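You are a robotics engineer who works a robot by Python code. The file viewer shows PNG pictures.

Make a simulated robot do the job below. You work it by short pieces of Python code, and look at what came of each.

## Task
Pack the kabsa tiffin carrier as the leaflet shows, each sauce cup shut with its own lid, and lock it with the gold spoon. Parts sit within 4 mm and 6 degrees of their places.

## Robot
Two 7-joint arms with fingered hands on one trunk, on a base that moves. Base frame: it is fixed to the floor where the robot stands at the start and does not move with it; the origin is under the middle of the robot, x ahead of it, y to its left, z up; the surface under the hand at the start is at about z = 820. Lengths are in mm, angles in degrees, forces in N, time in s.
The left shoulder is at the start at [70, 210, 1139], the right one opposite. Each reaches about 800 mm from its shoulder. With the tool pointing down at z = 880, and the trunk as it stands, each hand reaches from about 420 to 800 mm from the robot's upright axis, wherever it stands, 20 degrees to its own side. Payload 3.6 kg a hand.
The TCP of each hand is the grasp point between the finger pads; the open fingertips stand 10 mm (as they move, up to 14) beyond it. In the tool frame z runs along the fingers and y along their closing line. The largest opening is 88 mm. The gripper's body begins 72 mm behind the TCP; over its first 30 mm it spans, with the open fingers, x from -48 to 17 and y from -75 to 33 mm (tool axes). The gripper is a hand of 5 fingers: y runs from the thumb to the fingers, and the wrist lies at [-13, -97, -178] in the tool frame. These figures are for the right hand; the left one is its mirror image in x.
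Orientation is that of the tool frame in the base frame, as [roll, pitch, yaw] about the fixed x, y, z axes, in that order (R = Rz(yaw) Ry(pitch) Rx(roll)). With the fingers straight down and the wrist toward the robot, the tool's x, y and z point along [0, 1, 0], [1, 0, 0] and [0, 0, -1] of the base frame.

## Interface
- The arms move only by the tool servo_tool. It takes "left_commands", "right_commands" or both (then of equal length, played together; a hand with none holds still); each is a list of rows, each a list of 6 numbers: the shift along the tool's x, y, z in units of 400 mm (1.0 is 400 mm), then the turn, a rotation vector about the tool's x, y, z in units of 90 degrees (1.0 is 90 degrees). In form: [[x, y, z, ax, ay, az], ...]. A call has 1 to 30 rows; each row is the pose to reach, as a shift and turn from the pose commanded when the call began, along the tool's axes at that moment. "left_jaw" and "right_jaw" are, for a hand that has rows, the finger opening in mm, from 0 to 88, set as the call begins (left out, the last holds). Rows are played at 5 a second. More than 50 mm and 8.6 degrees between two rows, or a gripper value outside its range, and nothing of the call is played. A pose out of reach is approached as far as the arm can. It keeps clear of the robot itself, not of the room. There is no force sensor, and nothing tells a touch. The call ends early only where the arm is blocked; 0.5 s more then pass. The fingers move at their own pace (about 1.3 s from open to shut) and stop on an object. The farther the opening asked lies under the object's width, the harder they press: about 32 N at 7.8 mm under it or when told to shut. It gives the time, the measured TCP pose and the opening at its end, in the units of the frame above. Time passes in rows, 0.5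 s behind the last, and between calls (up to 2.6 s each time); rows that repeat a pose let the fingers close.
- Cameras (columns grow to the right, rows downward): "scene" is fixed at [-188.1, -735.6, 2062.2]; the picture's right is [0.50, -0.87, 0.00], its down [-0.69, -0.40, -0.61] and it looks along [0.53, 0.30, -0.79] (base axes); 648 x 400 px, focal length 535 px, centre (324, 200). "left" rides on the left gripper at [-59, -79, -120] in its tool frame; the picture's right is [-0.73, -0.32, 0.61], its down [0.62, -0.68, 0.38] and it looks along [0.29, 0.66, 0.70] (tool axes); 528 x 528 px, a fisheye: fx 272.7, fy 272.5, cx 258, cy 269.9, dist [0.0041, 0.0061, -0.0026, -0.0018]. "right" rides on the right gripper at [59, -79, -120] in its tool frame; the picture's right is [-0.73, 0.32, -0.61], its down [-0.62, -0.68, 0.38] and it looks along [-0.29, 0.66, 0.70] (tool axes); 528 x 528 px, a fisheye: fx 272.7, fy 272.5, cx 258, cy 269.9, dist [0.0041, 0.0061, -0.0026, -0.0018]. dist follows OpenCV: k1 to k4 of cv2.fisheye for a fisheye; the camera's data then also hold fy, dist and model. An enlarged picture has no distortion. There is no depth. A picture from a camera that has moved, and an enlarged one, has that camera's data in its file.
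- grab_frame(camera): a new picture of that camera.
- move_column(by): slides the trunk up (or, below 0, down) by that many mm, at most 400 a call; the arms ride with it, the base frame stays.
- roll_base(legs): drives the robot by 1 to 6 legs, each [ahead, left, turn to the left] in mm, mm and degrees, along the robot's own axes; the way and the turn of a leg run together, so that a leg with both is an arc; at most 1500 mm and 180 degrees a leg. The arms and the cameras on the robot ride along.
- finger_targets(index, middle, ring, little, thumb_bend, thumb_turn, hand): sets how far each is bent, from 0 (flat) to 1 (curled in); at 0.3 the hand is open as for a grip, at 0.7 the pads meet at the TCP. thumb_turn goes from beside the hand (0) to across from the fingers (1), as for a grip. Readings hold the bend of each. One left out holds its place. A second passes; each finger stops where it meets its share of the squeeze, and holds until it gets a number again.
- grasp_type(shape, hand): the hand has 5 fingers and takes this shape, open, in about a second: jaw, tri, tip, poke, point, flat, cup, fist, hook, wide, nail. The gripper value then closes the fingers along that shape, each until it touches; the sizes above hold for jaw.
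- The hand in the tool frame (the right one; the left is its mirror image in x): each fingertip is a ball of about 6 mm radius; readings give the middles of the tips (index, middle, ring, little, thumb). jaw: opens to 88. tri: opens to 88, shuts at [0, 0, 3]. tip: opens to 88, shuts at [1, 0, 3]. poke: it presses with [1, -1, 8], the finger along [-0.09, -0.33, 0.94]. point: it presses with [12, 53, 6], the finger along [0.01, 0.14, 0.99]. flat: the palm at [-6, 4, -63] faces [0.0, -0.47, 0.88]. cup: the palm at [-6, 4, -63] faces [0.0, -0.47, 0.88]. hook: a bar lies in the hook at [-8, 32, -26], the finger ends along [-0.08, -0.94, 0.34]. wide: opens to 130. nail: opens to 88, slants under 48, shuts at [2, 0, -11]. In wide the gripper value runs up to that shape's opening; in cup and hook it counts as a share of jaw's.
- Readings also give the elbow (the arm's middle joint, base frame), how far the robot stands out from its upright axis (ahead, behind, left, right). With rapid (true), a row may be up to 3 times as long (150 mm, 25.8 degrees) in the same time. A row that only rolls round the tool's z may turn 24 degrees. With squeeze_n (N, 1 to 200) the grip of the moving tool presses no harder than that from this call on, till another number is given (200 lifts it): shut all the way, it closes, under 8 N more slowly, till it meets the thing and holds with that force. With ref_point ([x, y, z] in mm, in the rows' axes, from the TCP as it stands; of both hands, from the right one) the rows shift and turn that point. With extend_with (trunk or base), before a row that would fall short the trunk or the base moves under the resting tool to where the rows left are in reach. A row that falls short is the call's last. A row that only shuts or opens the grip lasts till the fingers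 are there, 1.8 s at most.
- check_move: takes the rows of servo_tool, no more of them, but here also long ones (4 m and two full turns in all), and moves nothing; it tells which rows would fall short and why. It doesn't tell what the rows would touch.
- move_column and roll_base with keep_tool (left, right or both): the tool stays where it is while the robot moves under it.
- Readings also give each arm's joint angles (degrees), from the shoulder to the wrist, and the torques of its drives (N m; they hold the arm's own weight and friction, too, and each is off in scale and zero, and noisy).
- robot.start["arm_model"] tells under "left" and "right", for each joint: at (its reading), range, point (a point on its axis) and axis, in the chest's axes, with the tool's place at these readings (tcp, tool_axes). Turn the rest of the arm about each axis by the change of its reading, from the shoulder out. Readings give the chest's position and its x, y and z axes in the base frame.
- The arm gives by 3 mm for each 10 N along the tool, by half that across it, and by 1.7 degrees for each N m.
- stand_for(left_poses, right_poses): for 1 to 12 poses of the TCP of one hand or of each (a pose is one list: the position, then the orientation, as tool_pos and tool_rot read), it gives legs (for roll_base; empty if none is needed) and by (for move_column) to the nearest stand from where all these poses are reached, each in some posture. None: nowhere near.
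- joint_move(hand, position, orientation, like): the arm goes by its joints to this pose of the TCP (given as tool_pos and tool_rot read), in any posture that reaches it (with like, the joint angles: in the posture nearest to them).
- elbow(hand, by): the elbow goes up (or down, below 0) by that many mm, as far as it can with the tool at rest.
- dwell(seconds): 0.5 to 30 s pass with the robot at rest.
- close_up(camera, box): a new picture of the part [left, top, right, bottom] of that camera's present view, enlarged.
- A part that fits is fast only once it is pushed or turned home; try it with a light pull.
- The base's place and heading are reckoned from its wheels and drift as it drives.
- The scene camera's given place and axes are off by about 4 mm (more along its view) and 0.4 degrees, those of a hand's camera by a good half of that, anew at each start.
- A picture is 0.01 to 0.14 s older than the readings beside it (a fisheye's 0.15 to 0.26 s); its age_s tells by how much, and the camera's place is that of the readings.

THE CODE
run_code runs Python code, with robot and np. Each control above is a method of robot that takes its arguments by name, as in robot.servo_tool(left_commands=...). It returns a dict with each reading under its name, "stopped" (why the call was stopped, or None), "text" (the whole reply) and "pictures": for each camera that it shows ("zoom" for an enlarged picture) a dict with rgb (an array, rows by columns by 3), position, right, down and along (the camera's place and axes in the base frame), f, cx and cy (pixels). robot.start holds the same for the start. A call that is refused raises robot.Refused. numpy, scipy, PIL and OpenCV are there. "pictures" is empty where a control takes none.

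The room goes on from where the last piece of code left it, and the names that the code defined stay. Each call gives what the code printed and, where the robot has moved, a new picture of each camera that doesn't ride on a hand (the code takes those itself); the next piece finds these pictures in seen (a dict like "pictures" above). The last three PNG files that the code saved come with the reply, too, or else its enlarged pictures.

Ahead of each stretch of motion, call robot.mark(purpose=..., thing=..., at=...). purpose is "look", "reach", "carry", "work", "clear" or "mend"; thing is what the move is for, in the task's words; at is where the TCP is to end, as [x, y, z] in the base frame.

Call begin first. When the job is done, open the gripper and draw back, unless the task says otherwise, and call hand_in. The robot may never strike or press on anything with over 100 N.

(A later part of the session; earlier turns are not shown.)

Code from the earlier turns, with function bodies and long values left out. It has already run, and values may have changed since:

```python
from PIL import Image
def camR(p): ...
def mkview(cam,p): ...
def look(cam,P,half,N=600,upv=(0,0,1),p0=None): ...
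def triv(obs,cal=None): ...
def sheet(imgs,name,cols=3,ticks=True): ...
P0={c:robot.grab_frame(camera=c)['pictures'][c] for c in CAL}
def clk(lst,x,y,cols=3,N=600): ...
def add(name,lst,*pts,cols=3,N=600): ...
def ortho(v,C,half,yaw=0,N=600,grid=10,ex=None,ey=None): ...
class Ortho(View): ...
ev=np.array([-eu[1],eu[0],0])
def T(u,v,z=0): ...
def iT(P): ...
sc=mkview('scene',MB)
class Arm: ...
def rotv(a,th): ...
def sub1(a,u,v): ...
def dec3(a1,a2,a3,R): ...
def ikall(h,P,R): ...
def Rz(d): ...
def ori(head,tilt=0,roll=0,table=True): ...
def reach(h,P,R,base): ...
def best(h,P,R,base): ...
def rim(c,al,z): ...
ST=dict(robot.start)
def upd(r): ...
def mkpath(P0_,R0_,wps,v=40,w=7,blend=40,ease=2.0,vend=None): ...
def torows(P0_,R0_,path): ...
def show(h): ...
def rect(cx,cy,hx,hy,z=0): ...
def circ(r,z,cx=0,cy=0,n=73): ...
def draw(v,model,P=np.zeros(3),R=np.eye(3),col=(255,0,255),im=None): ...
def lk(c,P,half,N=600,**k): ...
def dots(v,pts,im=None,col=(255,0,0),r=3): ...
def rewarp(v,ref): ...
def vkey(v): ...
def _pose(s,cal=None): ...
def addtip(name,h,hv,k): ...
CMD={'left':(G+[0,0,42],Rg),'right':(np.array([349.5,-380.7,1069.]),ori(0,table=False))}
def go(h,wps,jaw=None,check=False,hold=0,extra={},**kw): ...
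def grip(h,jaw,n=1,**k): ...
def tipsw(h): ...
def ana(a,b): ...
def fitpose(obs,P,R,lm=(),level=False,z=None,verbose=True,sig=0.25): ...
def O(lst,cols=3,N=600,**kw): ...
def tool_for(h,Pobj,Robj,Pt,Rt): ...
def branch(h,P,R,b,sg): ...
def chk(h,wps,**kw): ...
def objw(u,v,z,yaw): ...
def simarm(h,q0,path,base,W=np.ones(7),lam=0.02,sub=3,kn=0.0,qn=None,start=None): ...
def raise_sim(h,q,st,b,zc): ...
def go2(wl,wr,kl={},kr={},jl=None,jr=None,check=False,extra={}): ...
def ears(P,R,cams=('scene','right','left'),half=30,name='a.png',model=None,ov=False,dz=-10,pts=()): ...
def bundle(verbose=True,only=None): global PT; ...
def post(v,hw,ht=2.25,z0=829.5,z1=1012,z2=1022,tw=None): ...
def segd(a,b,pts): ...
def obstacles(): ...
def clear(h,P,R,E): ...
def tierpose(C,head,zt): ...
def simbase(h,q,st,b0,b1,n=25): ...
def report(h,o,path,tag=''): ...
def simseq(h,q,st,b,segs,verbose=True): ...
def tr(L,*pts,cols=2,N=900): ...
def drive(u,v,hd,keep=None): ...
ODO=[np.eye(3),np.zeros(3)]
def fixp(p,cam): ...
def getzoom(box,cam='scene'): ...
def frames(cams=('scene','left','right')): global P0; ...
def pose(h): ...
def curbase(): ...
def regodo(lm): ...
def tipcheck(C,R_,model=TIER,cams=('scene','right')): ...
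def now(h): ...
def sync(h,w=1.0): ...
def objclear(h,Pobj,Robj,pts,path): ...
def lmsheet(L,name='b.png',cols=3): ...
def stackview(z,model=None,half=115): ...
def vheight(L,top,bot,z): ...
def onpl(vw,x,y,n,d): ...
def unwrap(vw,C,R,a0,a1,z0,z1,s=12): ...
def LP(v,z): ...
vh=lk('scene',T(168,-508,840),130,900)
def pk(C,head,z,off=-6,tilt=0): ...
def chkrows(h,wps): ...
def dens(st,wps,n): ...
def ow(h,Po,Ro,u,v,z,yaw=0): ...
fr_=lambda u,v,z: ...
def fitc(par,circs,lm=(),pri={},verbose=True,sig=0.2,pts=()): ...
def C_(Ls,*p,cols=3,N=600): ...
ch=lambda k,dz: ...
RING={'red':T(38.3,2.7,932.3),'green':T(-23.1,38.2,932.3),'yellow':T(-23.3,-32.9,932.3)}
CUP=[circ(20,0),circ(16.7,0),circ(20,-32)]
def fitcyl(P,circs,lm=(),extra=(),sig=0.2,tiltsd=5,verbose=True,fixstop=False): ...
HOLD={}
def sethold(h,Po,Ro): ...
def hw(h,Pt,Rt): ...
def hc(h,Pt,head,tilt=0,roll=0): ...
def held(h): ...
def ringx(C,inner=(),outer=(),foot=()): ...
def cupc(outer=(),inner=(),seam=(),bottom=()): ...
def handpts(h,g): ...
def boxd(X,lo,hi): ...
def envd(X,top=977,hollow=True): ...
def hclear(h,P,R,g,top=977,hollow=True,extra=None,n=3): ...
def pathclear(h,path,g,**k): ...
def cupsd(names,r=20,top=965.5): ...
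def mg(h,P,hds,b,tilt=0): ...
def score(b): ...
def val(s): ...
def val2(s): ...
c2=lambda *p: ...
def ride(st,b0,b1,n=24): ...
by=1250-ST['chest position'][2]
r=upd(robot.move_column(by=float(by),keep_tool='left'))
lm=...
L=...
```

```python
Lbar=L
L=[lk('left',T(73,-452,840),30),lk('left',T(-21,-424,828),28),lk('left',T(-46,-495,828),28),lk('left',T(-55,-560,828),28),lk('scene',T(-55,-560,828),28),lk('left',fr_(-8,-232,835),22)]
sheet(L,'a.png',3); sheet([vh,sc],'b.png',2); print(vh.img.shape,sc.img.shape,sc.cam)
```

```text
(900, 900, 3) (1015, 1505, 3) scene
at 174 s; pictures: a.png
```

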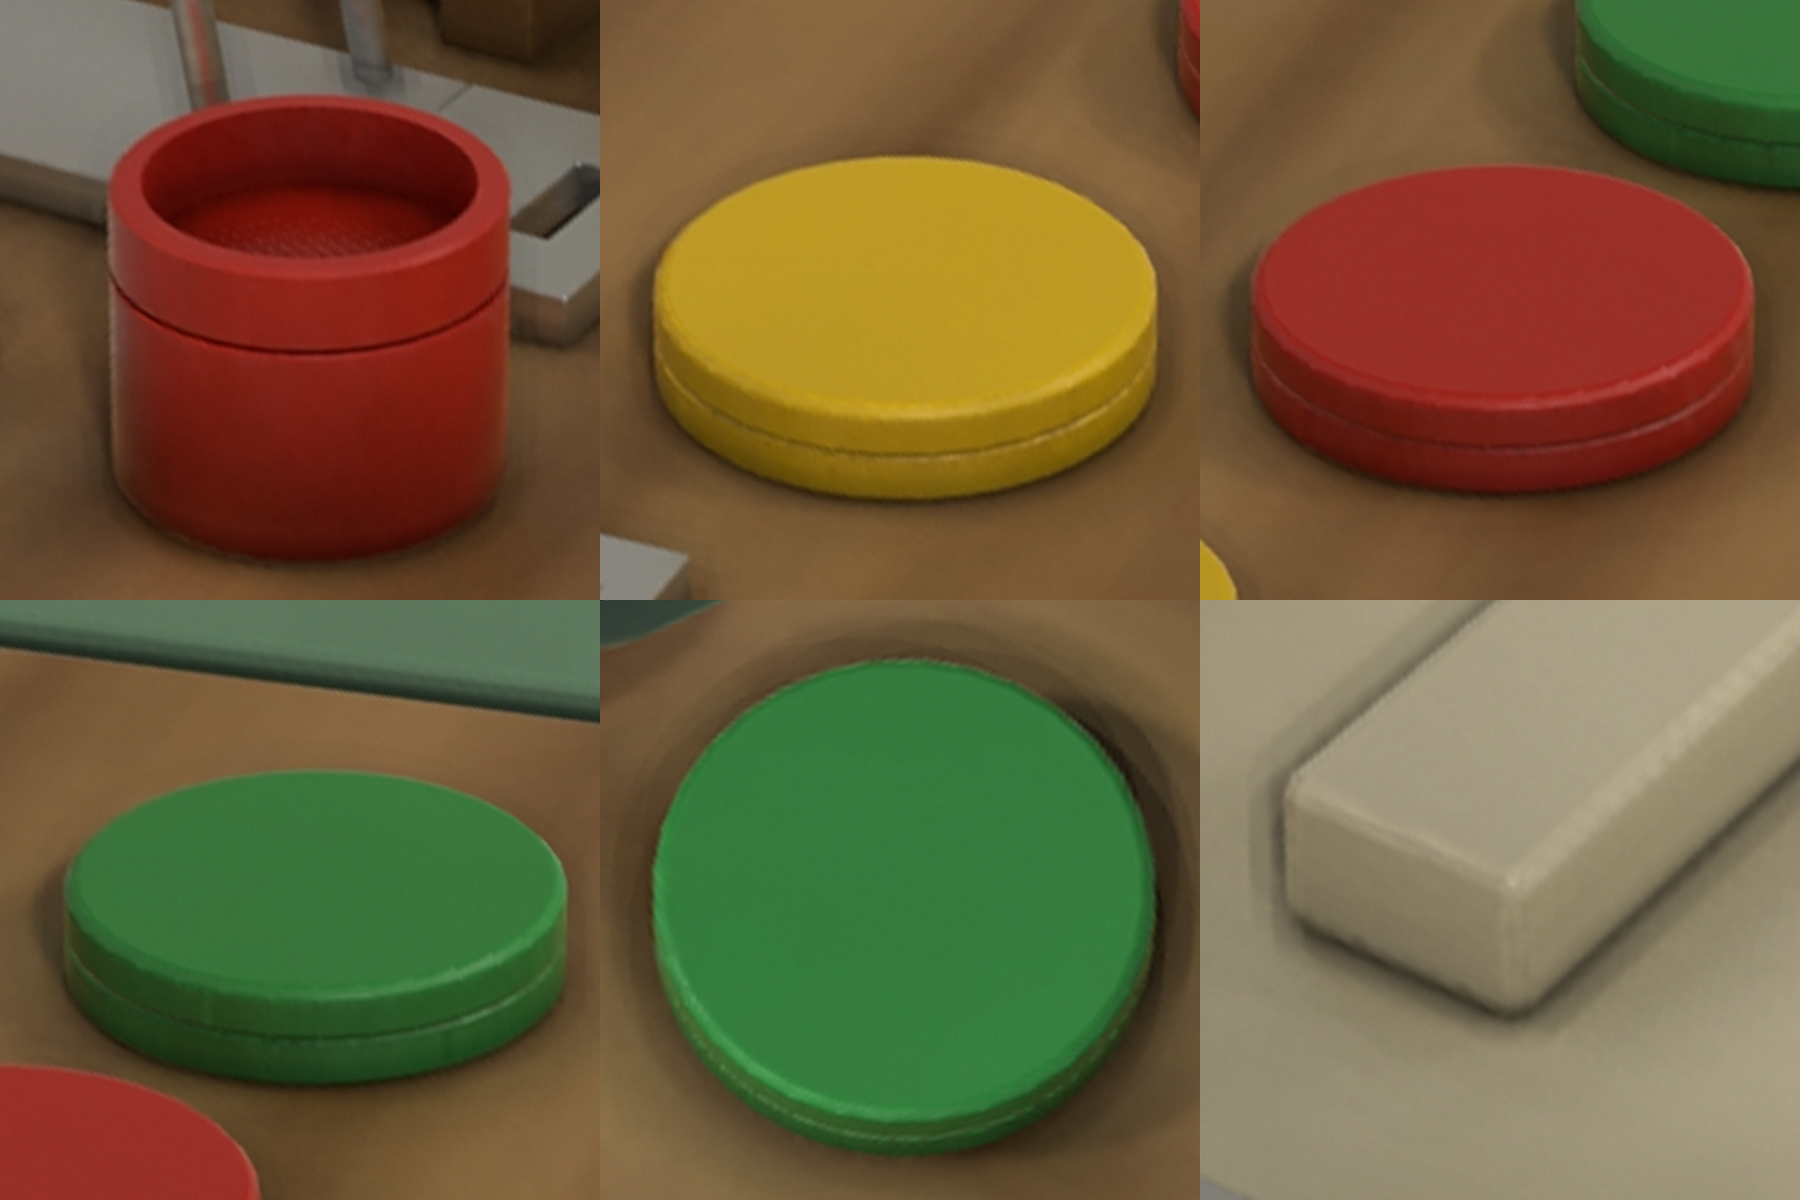

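```python
c3=lambda *p:C_(L,*p); cv_=lambda *p:C_([vh],*p,cols=1,N=900)
par=dict(ru=73,rv=-452,yu=-21,yv=-424,lu=-46,lv=-495,gu=-55,gv=-560,zt=833,lr=23.3,zm=827.5,zb=822.7)
circs=[('ru','rv',ch('zb',31.3),20,c3((108,195),(310,95),(511,190))+cv_((122,542),(50,603),(194,607))),('ru','rv',ch('zb',31.8),16.7,c3((143,185),(310,105),(478,182),(310,257))+cv_((62,602),(181,604),(122,552),(122,655))),('ru','rv','zb',19.7,c3((310,561))+cv_((125,717))),
('yu','yv',ch('zt',-.8),'lr',c3((654,295),(905,156),(1157,292))),('yu','yv','zm','lr',c3((905,456))),('yu','yv','zb','lr',c3((905,499))),
('lu','lv',ch('zt',-.8),'lr',c3((1251,295),(1503,165),(1754,292))),('lu','lv','zm','lr',c3((1503,447))),('lu','lv','zb','lr',c3((1503,491))),
('gu','gv',ch('zt',-.8),'lr',c3((65,890),(316,770),(567,888),(653,890),(905,659),(1156,890))),('gu','gv','zm','lr',c3((316,1038),(905,1138))),('gu','gv','zb','lr',c3((316,1083),(905,1155)))]
d=fitc(par,circs,pri=dict(zb=0.3))
CR=T(d['ru'],d['rv'],854.5); LID={'yellow':T(d['yu'],d['yv'],d['zt']),'red':T(d['lu'],d['lv'],d['zt']),'green':T(d['gu'],d['gv'],d['zt'])}
for a,b_ in (((146,346),(1228,625)),((214,234),(1113,580)),((779,548),(1460,265)),((712,668),(1566,303))):
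    X,e=triv([clk(Lbar,*a,2,900),clk(Lbar,*b_,2,900)]); print(iT(X),e)
print(vheight)
X=L[5].onz(1513-1200,1017-600,827) ; print(iT(X), iT(onpl(L[5],1513-1200,878-600,ev,ev@X)))
```

```text
ru=74.0(0.2) rv=-452.6(0.1) yu=-20.2(0.3) yv=-423.5(0.3) lu=-44.8(0.3) lv=-494.5(0.3) gu=-54.9(0.2) gv=-560.4(0.2) zt=832.3(0.4) lr=23.4(0.1) zm=827.3(0.3) zb=822.7(0.3)
 res [0.0, 0.1, 0.1, 0.0, 0.2, 0.3, -0.2, 0.1, 0.1, -0.1, 0.1, -0.1, -0.2, -0.1, 0.4, -0.4, 0.0, 0.1, 0.0, 0.0, 0.1, 0.0, -0.0, 0.0, -0.0, 0.0, 0.1, 0.0, -0.1, -0.0, -0.3, -0.0, 0.0, 0.0, 0.1, -0.1] [('left', [-1.05, 0.05, -0.13, 0.01, -0.02, -0.1])]
[ -11.1 -229.2  838.8] [0.61, 0.61]
[   9.4 -229.   838.6] [0.49, 0.49]
[   9.6 -328.7  838.2] [0.37, 0.37]
[ -11.1 -328.2  838.5] [0.57, 0.57]
<function vheight at 0x7fe79ed9b6a0>
[ -10.7 -228.4  827. ] [ -10.7 -228.4  840.2]
at 174 s; pictures: none, as the robot has not moved
```

```python
def segdist(W,a,b):
    a=np.array(a,float); d=np.array(b,float)-a; t=np.clip((W-a)@d/(d@d),0,1); return np.linalg.norm(W-a-t[:,None]*d,axis=1)
def handle_obs(W): return {'hgrip':segdist(W,(135,-508,875),(200,-508,875))-11,'hwire':np.minimum(boxd(W,(100,-524,822),(135,-492,872)),boxd(W,(200,-524,822),(236,-492,872))),'hplate':boxd(W,(65,-525,822),(271,-491,827)),'table':W[:,2]-822.7}
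Rr=RING['red']; q=np.array(ST['right_joint angles']); b=curbase()
for hd in (60,80,100):
    Rk=ori(hd); Pk=CR-[0,0,4.5]
    print(hd,hclear('right',Pk,Rk,56,extra=handle_obs))
    w=[(T(50,-400,915),Rk),(Pk+[0,0,40],Rk),(Pk,Rk)]; w2=[(Pk+[-10,15,90],Rk),(T(50,-200,1040),ori(90)),(T(55,-60,1050),ori(100)),(Rr+[0,0,95],ori(102)),(Rr+[0,0,28],ori(102))]
    simseq('right',q,CMD['right'],b,[('go',w),('carry',w2)]); print(pathclear('right',mkpath(Pk,Rk,w2,v=8),34))
for hd in (90,100,110,120): print(hd,hclear('right',Rr+[0,0,28],ori(hd),46,extra=cupsd(['green','yellow'])))
```

```text
60 [(17.1, 'leaf', 'lit'), (17.3, 'hplate', 'thumb'), (18.3, 'table', 'idx')]
   go e0 m18(j6) dq8 c(35, ('palm', 'leaf'))
   carry e0 m5(j6) dq6 c(39, ('palm', 'leaf')) [ 66.   5. -56.  45.  77. -66. -46.]
[('tier', (5.2, 'ring', 80)), ('leaf', (18.4, 'lit', 0)), ('ears', (33.0, 'idx', 80)), ('wpost', (34.4, 'idx', 55))]
80 [(14.6, 'hplate', 'thumb'), (18.3, 'table', 'idx'), (18.9, 'leaf', 'lit')]
   go e0 m18(j6) dq6 c(36, ('palm', 'leaf'))
   carry e0 m5(j6) dq6 c(40, ('palm', 'leaf')) [ 66.   6. -57.  45.  78. -66. -46.]
[('tier', (5.2, 'ring', 80)), ('leaf', (20.2, 'lit', 0)), ('ears', (33.0, 'idx', 80)), ('wpost', (34.4, 'idx', 55))]
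100 [(8.6, 'hwire', 'thumb'), (14.6, 'hplate', 'thumb'), (18.3, 'table', 'idx')]
   go e0 m18(j6) dq5 c(39, ('palm', 'leaf'))
   carry e0 m6(j6) dq6 c(43, ('palm', 'leaf')) [ 67.   6. -57.  45.  78. -65. -46.]
[('tier', (5.2, 'ring', 80)), ('leaf', (26.5, 'lit', 0)), ('ears', (33.0, 'idx', 80)), ('wpost', (34.4, 'idx', 55))]
90 [(1.8, 'tier', 'mid'), (26.7, 'green', 'idx'), (30.7, 'ears', 'idx')]
100 [(5.0, 'tier', 'ring'), (20.2, 'green', 'idx'), (30.5, 'ears', 'idx')]
110 [(1.3, 'tier', 'thumb'), (14.3, 'green', 'idx'), (29.3, 'ears', 'mid')]
120 [(-2.4, 'tier', 'thumb'), (9.5, 'green', 'idx'), (28.6, 'ears', 'mid')]
at 174 s; pictures: none, as the robot has not moved
```

```python
Rk=ori(85); Pk=CR-[0,0,4.5]+Rk@[0,1,0]
w=[(T(45,-395,918),ori(90)),(Pk+[0,0,42],Rk)]
kw=dict(v=30,w=7,blend=35,ease=2.5)
print(pathclear('right',mkpath(*CMD['right'],w,**dict(kw,v=6)),88,extra=handle_obs)); t=chk('right',w,**kw); print(t); assert 'every row' in t
robot.mark(purpose='reach',thing='red sauce cup',at=Pk.tolist())
r=go('right',w,**kw,jaw=70)
r=upd(robot.grasp_type(shape='tri',hand='right')); print(ST['right_fingertips'])
frames(); now('right'); tw=tipsw('right')
vs=[lk('right',CR+[0,0,10],70,900),lk('left',CR+[0,0,30],90,900)]
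sheet([dots(v,tw,draw(v,CUP,CR)) for v in vs],'a.png',2)
Image.fromarray(P0['right']['rgb']).resize((900,900)).save('b.png')
```

```text
[('hwire', (28.7, 'thumb', 46)), ('ears', (40.5, 'mid', 0)), ('leaf', (41.1, 'lit', 46)), ('wpost', (49.7, 'mid', 0))]
every row is in reach
right T [  74.  -453.   891.1] rot [-179.9, 0.0, 156.7] gap 70.7 q [19.7, 75.1, -38.6, 89.3, 110.1, -50.3, -64.3] t 177.4 stopped None
  meas-cmd [-0.1 -1.4 -0.9] [-0.1, 0.01, 0.34]
[[6.2, 50.2, 2.6], [-6.6, 50.3, 3.2], [-20.5, -6.3, -43.0], [-31.0, -7.0, -46.9], [-0.1, -50.0, 1.4]]
now [  73.2 -452.1  892.7] now-cmd [-0.9 -0.5  0.7] [-0.02, -0.05, 0.36]
at 178 s; pictures: scene, a.png, b.png
```

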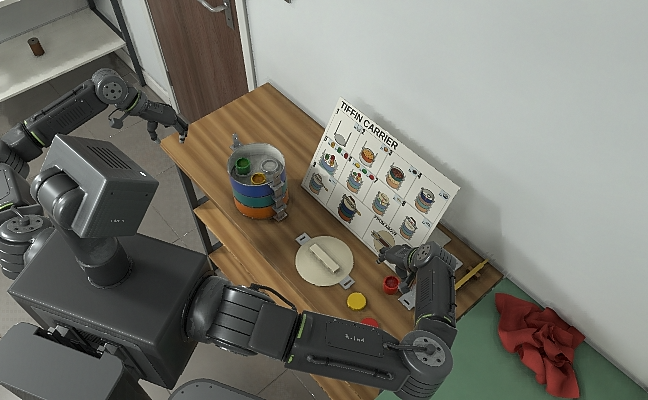

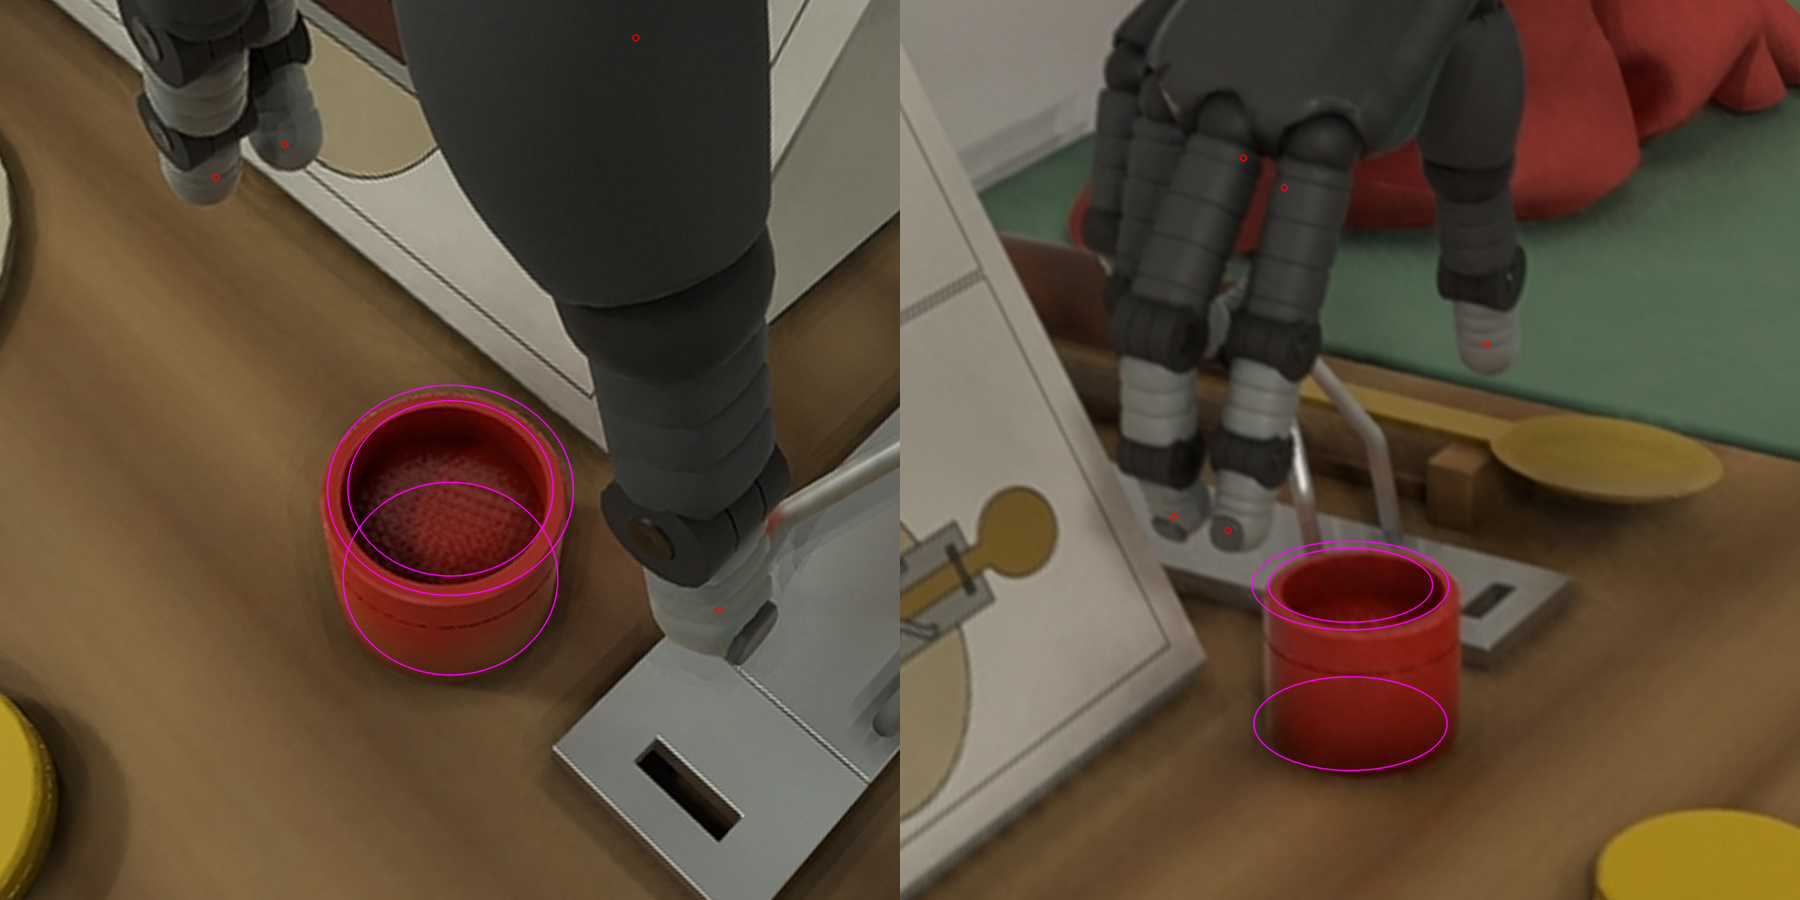

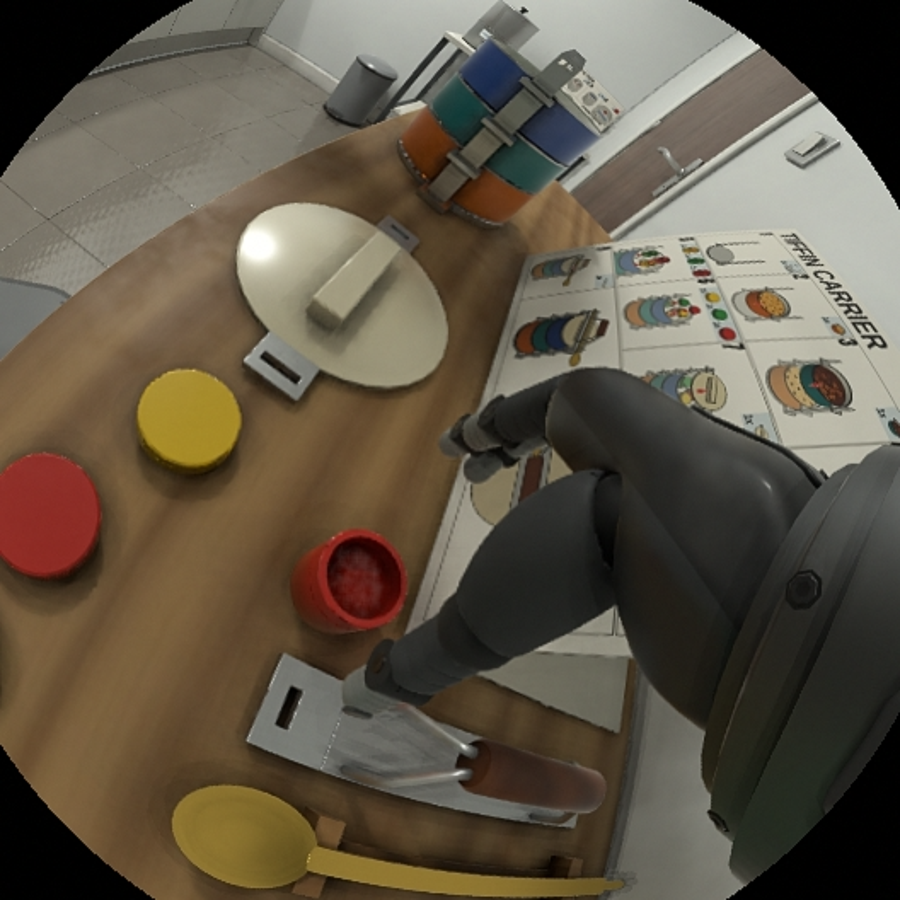

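```python
L=vs; c2=lambda *p:C_(L,*p,cols=2,N=900)
Pc,Rc=fitcyl(CR,cupc(c2((445,393),(321,497),(567,497)),c2((445,407),(342,495),(546,495),(445,584)),c2((445,628)),c2((447,681))),fixstop=True,tiltsd=0.01)
CRh=Pc.copy()
S1=[lk('right',T(78,-508,827),28),lk('right',T(168,-508,870),55),lk('right',T(258,-508,827),28),lk('right',T(50,-563,838),42),lk('right',T(310,-563,838),28),lk('right',(PT['cear_near']+PT['cear_far'])/2,30),
    lk('left',T(78,-508,827),28),lk('left',T(135,-508,865),30),lk('left',T(50,-563,838),42)]
sheet(S1,'a.png',3)
```

```text
top [  72.4 -452.8  854.2] tilt about u,v [ 0. -0.] sd [0.29, 0.18, 0.58, 0.01, 0.01] 
 res [0.1, 0.0, 0.0, 0.1, -0.1, -0.1, 0.0, 0.1, -0.0] [('right', [0.0, 0.0, 0.0, -0.0, -0.0, 0.0])]
at 178 s; pictures: a.png
```

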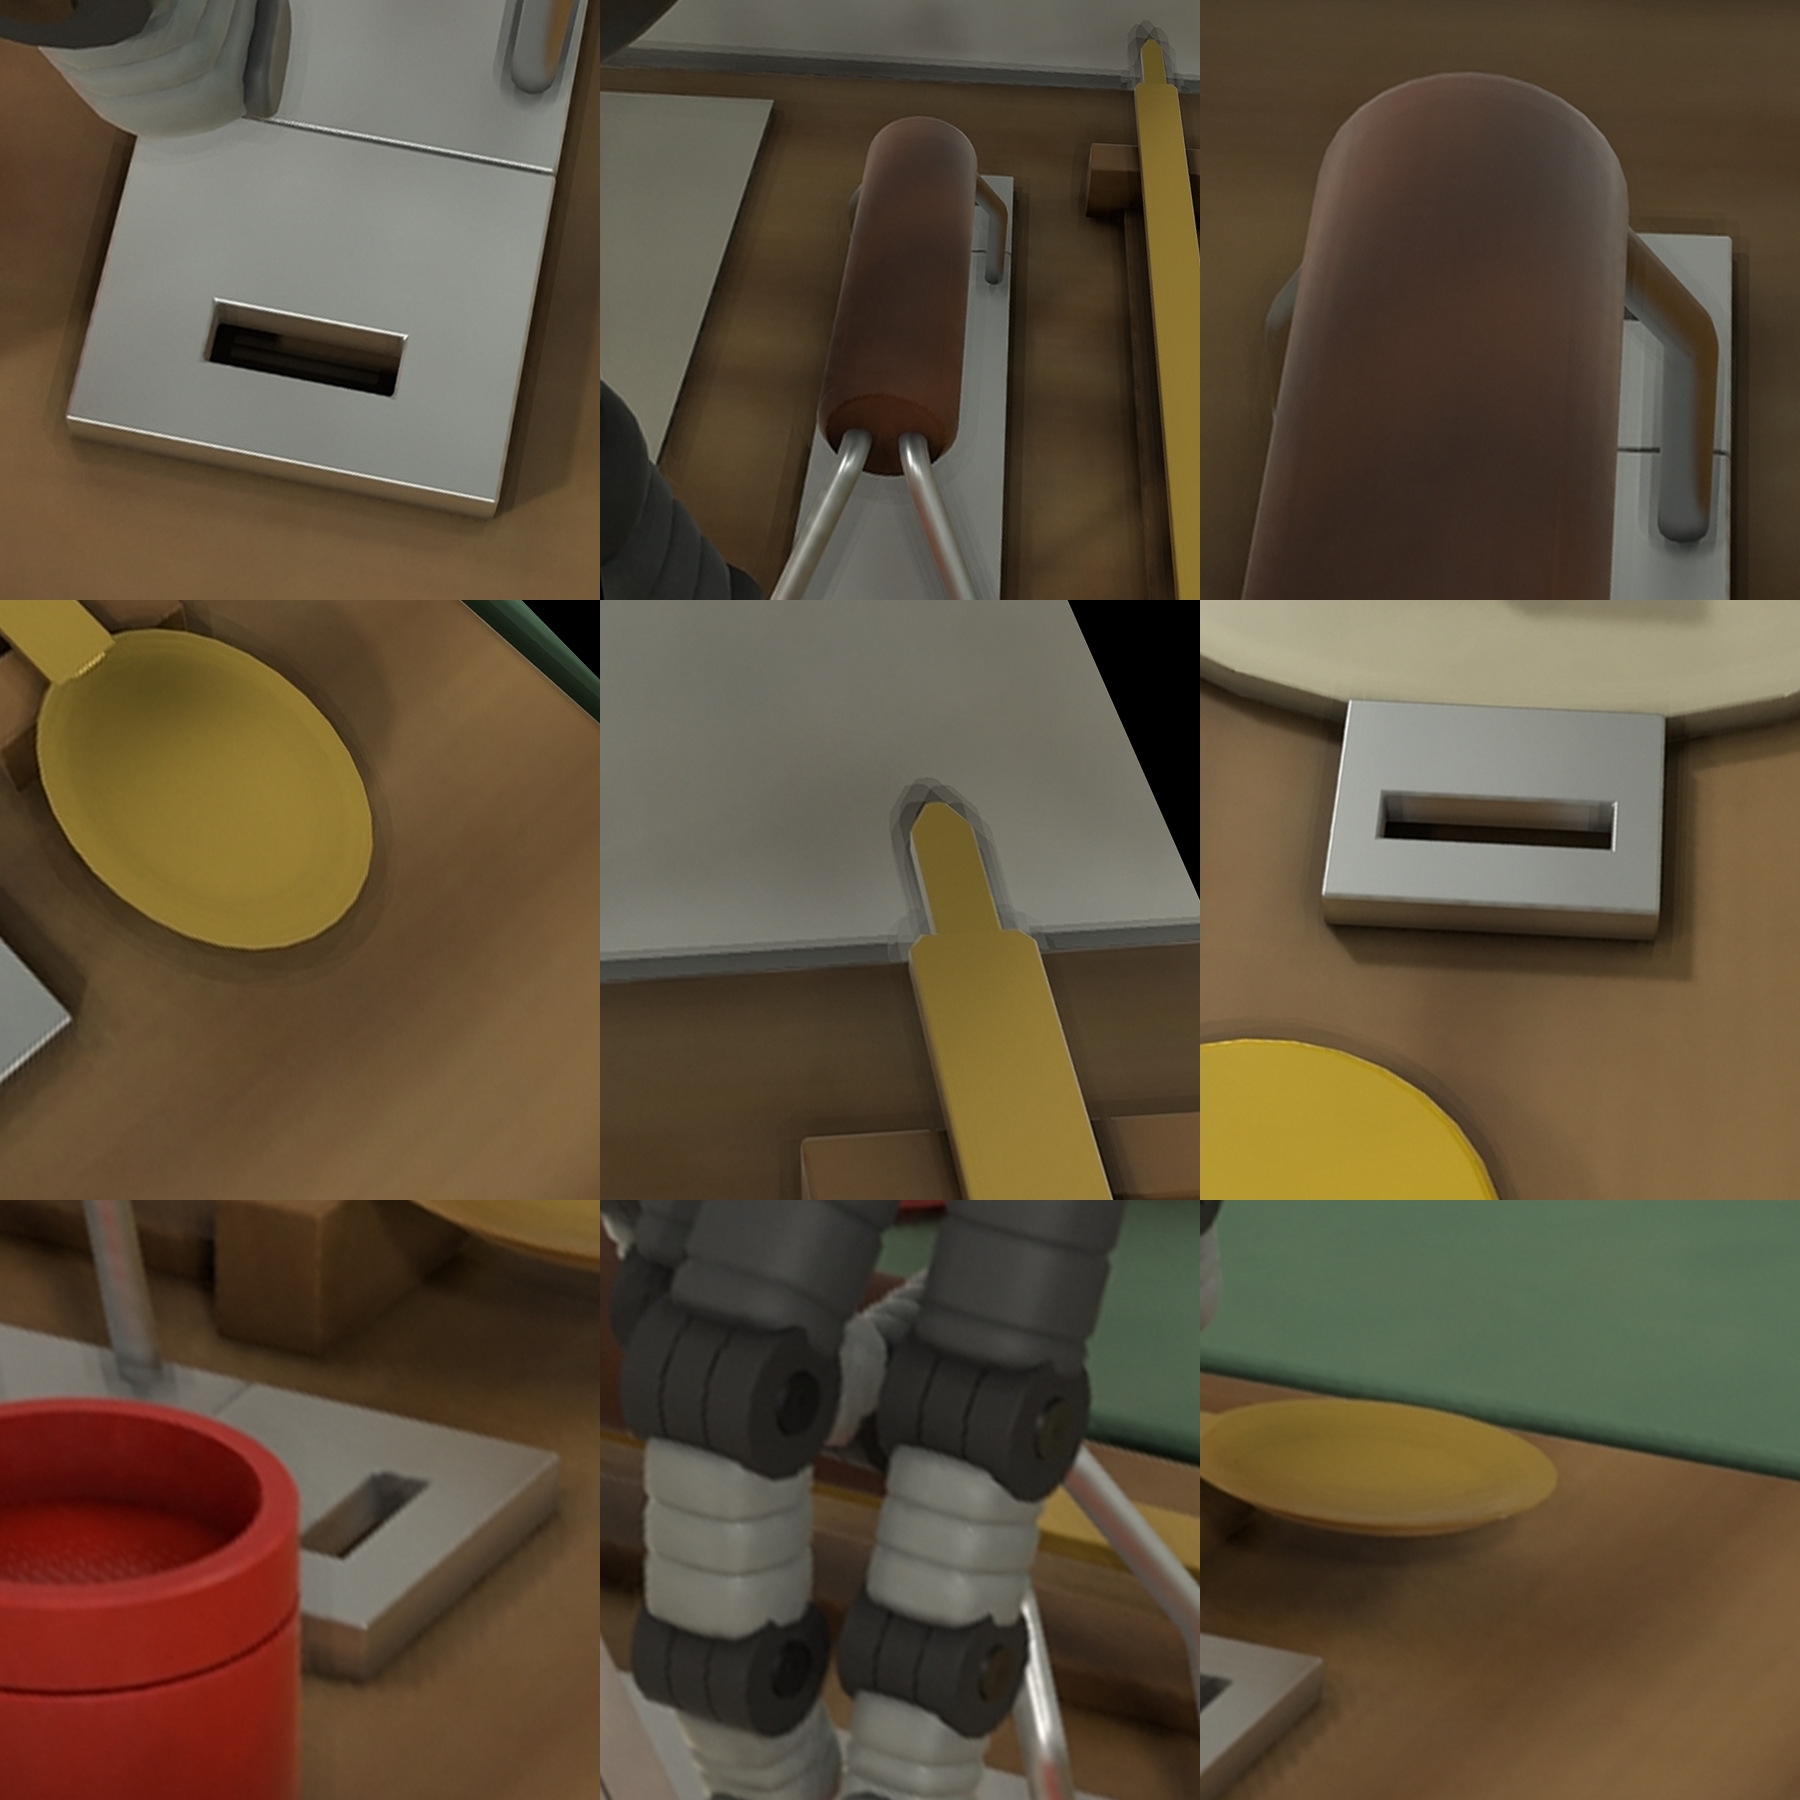

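```python
S1b=[lk('right',T(82,-563,835),32),lk('right',T(270,-563,835),32),lk('right',T(170,-563,835),60)]
sync('right',0.7)
Pk=CRh.copy(); Pk[2]=850; Pk+=Rk@[0,1.2,0]
r=go('right',[(Pk+[0,0,18],Rk),(Pk,Rk)],jaw=56,v=9,ease=2,blend=4)
Pn_,_=now('right')
assert np.linalg.norm(Pn_-Pk)<3.5
grip('right',0,n=1,squeeze_n=10)
robot.mark(purpose='carry',thing='red sauce cup',at=(Rr+[0,0,28]).tolist())
P,R=CMD['right']
r=go('right',[(P+[0,0,30],R)],v=10,ease=1.5)
print(ST['right_fingertips'])
frames(); now('right')
L=[lk('right',CR+[0,0,20],40,900),lk('left',CR+[0,0,20],40,900)]
sheet(L,'a.png',2); sheet(S1b,'b.png',3)
```

```text
now [  73.2 -452.1  892.7] now-cmd [-0.9 -0.5  0.7] [-0.02, -0.05, 0.36]
right T [  74.3 -451.   851.1] rot [-179.8, 0.0, 156.1] gap 54.5 q [18.3, 70.0, -39.5, 84.0, 108.6, -48.5, -67.9] t 180.3 stopped None
  meas-cmd [1.8 0.6 1.1] [-0.2, 0.02, -0.26]
now [  72.1 -451.9  851.2] now-cmd [-0.4 -0.3  1.2] [-0.03, 0.09, -0.05]
right T [  75.8 -451.6  850.5] rot [-179.8, 0.0, 156.1] gap 33.2 q [18.4, 69.8, -39.5, 83.7, 108.5, -48.8, -68.0] t 182.9 stopped None
[[7.3, 22.3, 2.7], [-6.8, 22.2, 3.0], [-21.3, -4.9, -54.4], [-30.4, -5.8, -59.2], [-0.5, -23.5, 2.8]]
right T [  74.2 -453.2  879.6] rot [-179.8, 0.1, 156.1] gap 33.2 q [18.6, 73.6, -38.2, 87.9, 109.3, -49.7, -64.9] t 184.2 stopped None
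  meas-cmd [ 1.7 -1.6 -0.4] [-0.21, -0.08, -0.26]
[[7.3, 22.3, 2.7], [-6.8, 22.2, 3.0], [-20.7, -3.6, -55.5], [-30.9, -4.1, -59.9], [-0.5, -23.5, 2.8]]
now [  73.9 -453.2  880.1] now-cmd [ 1.4 -1.6  0.1] [-0.02, -0.16, -0.19]
at 184 s; pictures: scene, a.png, b.png
```

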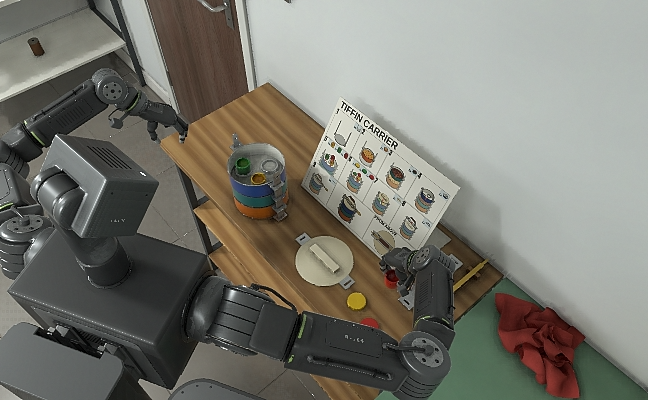

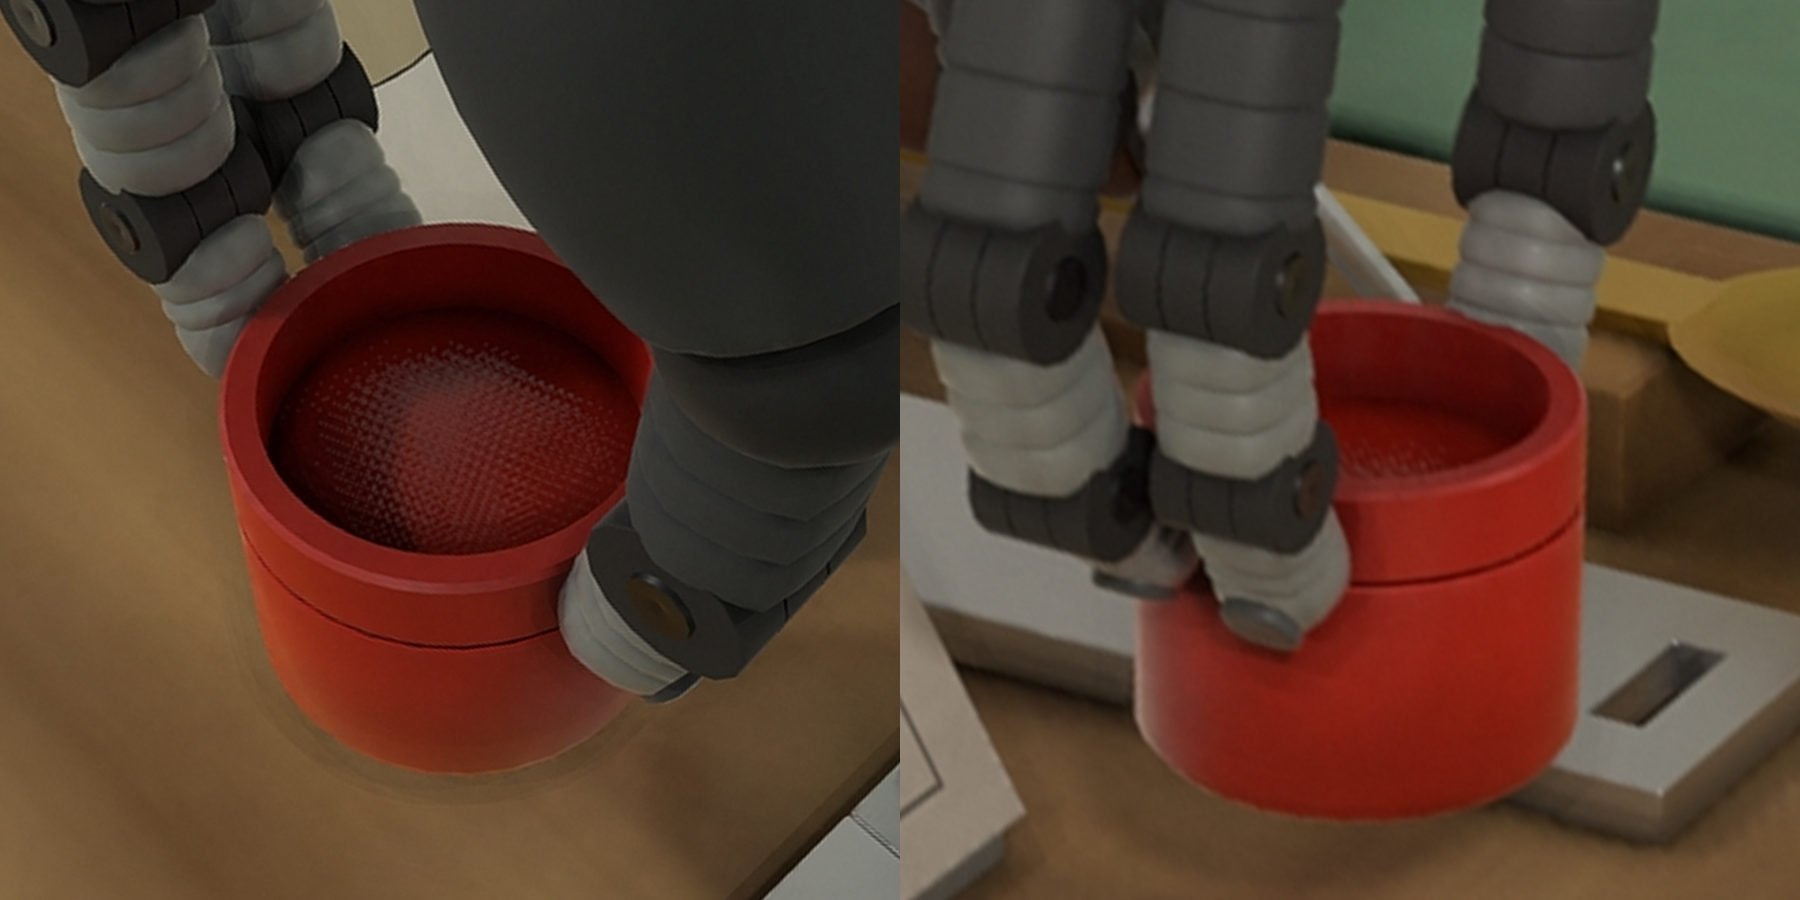

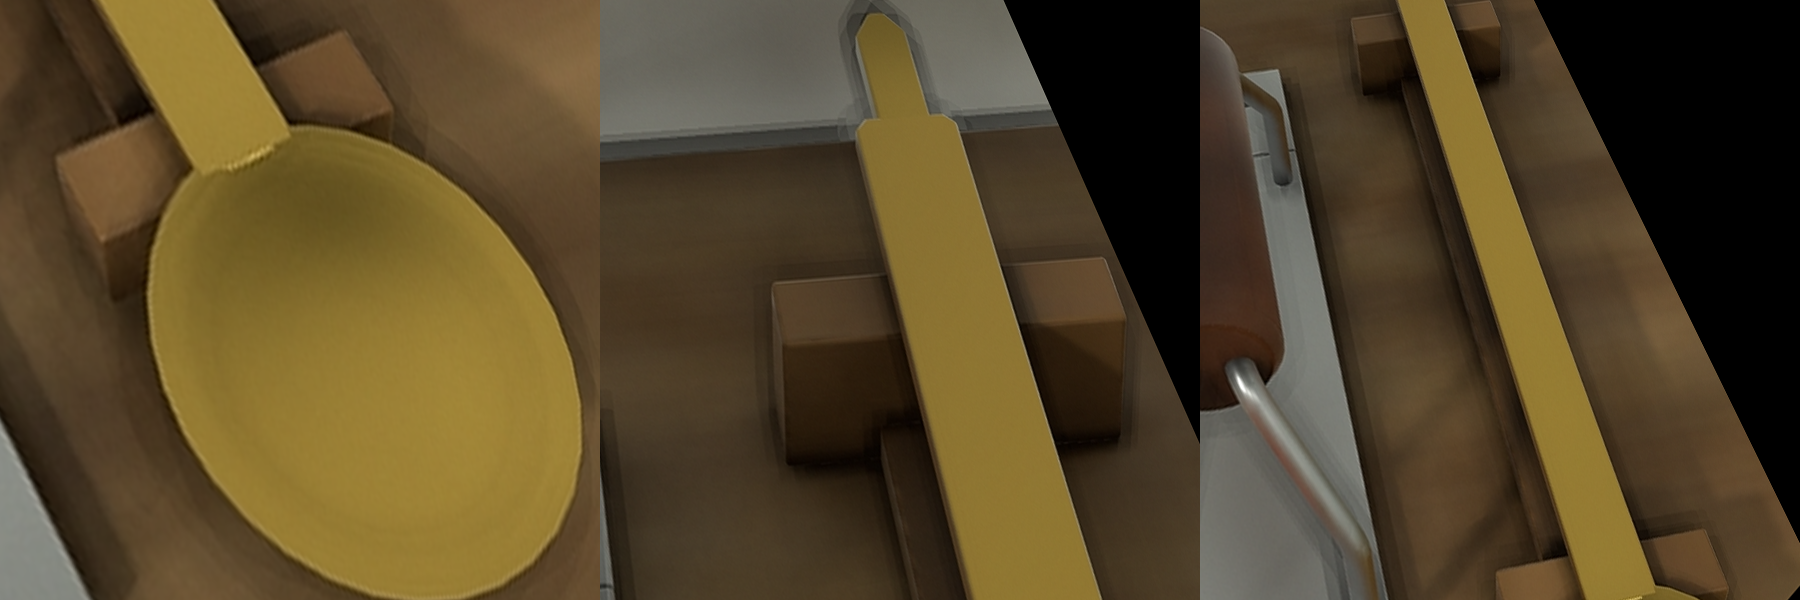

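```python
c2=lambda *p:C_(L,*p,cols=2,N=900)
Pc,Rc=fitcyl(CR+[0,0,30],cupc(c2((455,224),(330,254),(245,325),(219,410)),c2((455,244),(335,280),(257,395),(320,518),(455,556),(560,534)),c2((250,545),(330,617),(455,648),(550,632)),c2((295,697),(360,750),(455,773),(550,755),(610,718))),fixstop=True)
sync('right',0.7); sethold('right',Pc,Rc)
HD=101
w=[hc('right',T(62,-425,955),86),hc('right',T(52,-200,1028),92),hc('right',T(52,-70,1030),99),hc('right',Rr+[0,0,90],HD),hc('right',Rr+[0,0,44],HD)]
kw=dict(v=30,w=6,blend=[40,50,30,20],ease=3)
path=mkpath(*CMD['right'],w,**dict(kw,v=6,w=1.5)); p,r_=HOLD['right']
cs=np.array([iT(P_+R_@p) for P_,R_ in path]); rr=np.hypot(cs[:,0]+2.7,cs[:,1]-2.7); k=(rr<104)&(rr>50); print('foot over rim',(cs[k,2]-32-977).min(),pathclear('right',path,34,extra=cupsd(['green','yellow'])))
t=chk('right',w,**kw); print(t); assert 'every row' in t and (cs[k,2]-32-977).min()>4
r=go('right',w,**kw,hold=1)
print(ST['right_fingertips'])
frames(); now('right')
L=[lk(c,Rr+[0,0,24],40,900) for c in ('right','left','scene')]+[lk('left',Rr+[0,0,60],90,900)]
sheet(L,'a.png',2)
```

```text
top [  73.8 -453.3  883.5] tilt about u,v [-0.  -2.2] sd [0.22, 0.19, 0.37, 0.38, 0.37] 
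 res [-0.1, -0.1, 0.1, 0.0, 0.1, -0.1, 0.0, 0.0, -0.1, 0.2, 0.1, -0.2, -0.1, 0.0, -0.1, 0.0, 0.0, -0.0, 0.0] [('right', [0.0, -0.0, -0.0, 0.0, -0.0, 0.0])]
now [  73.9 -453.2  880.1] now-cmd [ 1.4 -1.6  0.1] [-0.02, -0.16, -0.19]
in tool [-0.3 -0.5 -3.6] axis [ 0. -0. -1.]
foot over rim 15.617616952790968 [('tier', (11.3, 'thumb', 97)), ('green', (24.5, 'idx', 97)), ('wpost', (26.3, 'idx', 67)), ('leaf', (36.1, 'lit', 0))]
every row is in reach
right T [ 40.4   4.2 973.5] rot [-179.7, -2.1, 172.3] gap 33.6 q [69.7, 5.8, -60.8, 43.4, 83.1, -65.8, -44.6] t 189.9 stopped None
  meas-cmd [2.6 1.1 0.8] [-0.1, -0.07, -0.05]
[[8.1, 20.9, 2.7], [-8.5, 21.8, 2.9], [-20.7, -3.4, -55.4], [-30.9, -4.1, -59.9], [1.3, -23.7, 2.0]]
now [ 39.9   4.1 972.4] now-cmd [ 2.1  1.  -0.3] [-0.09, -0.15, -0.09]
at 190 s; pictures: scene, a.png
```

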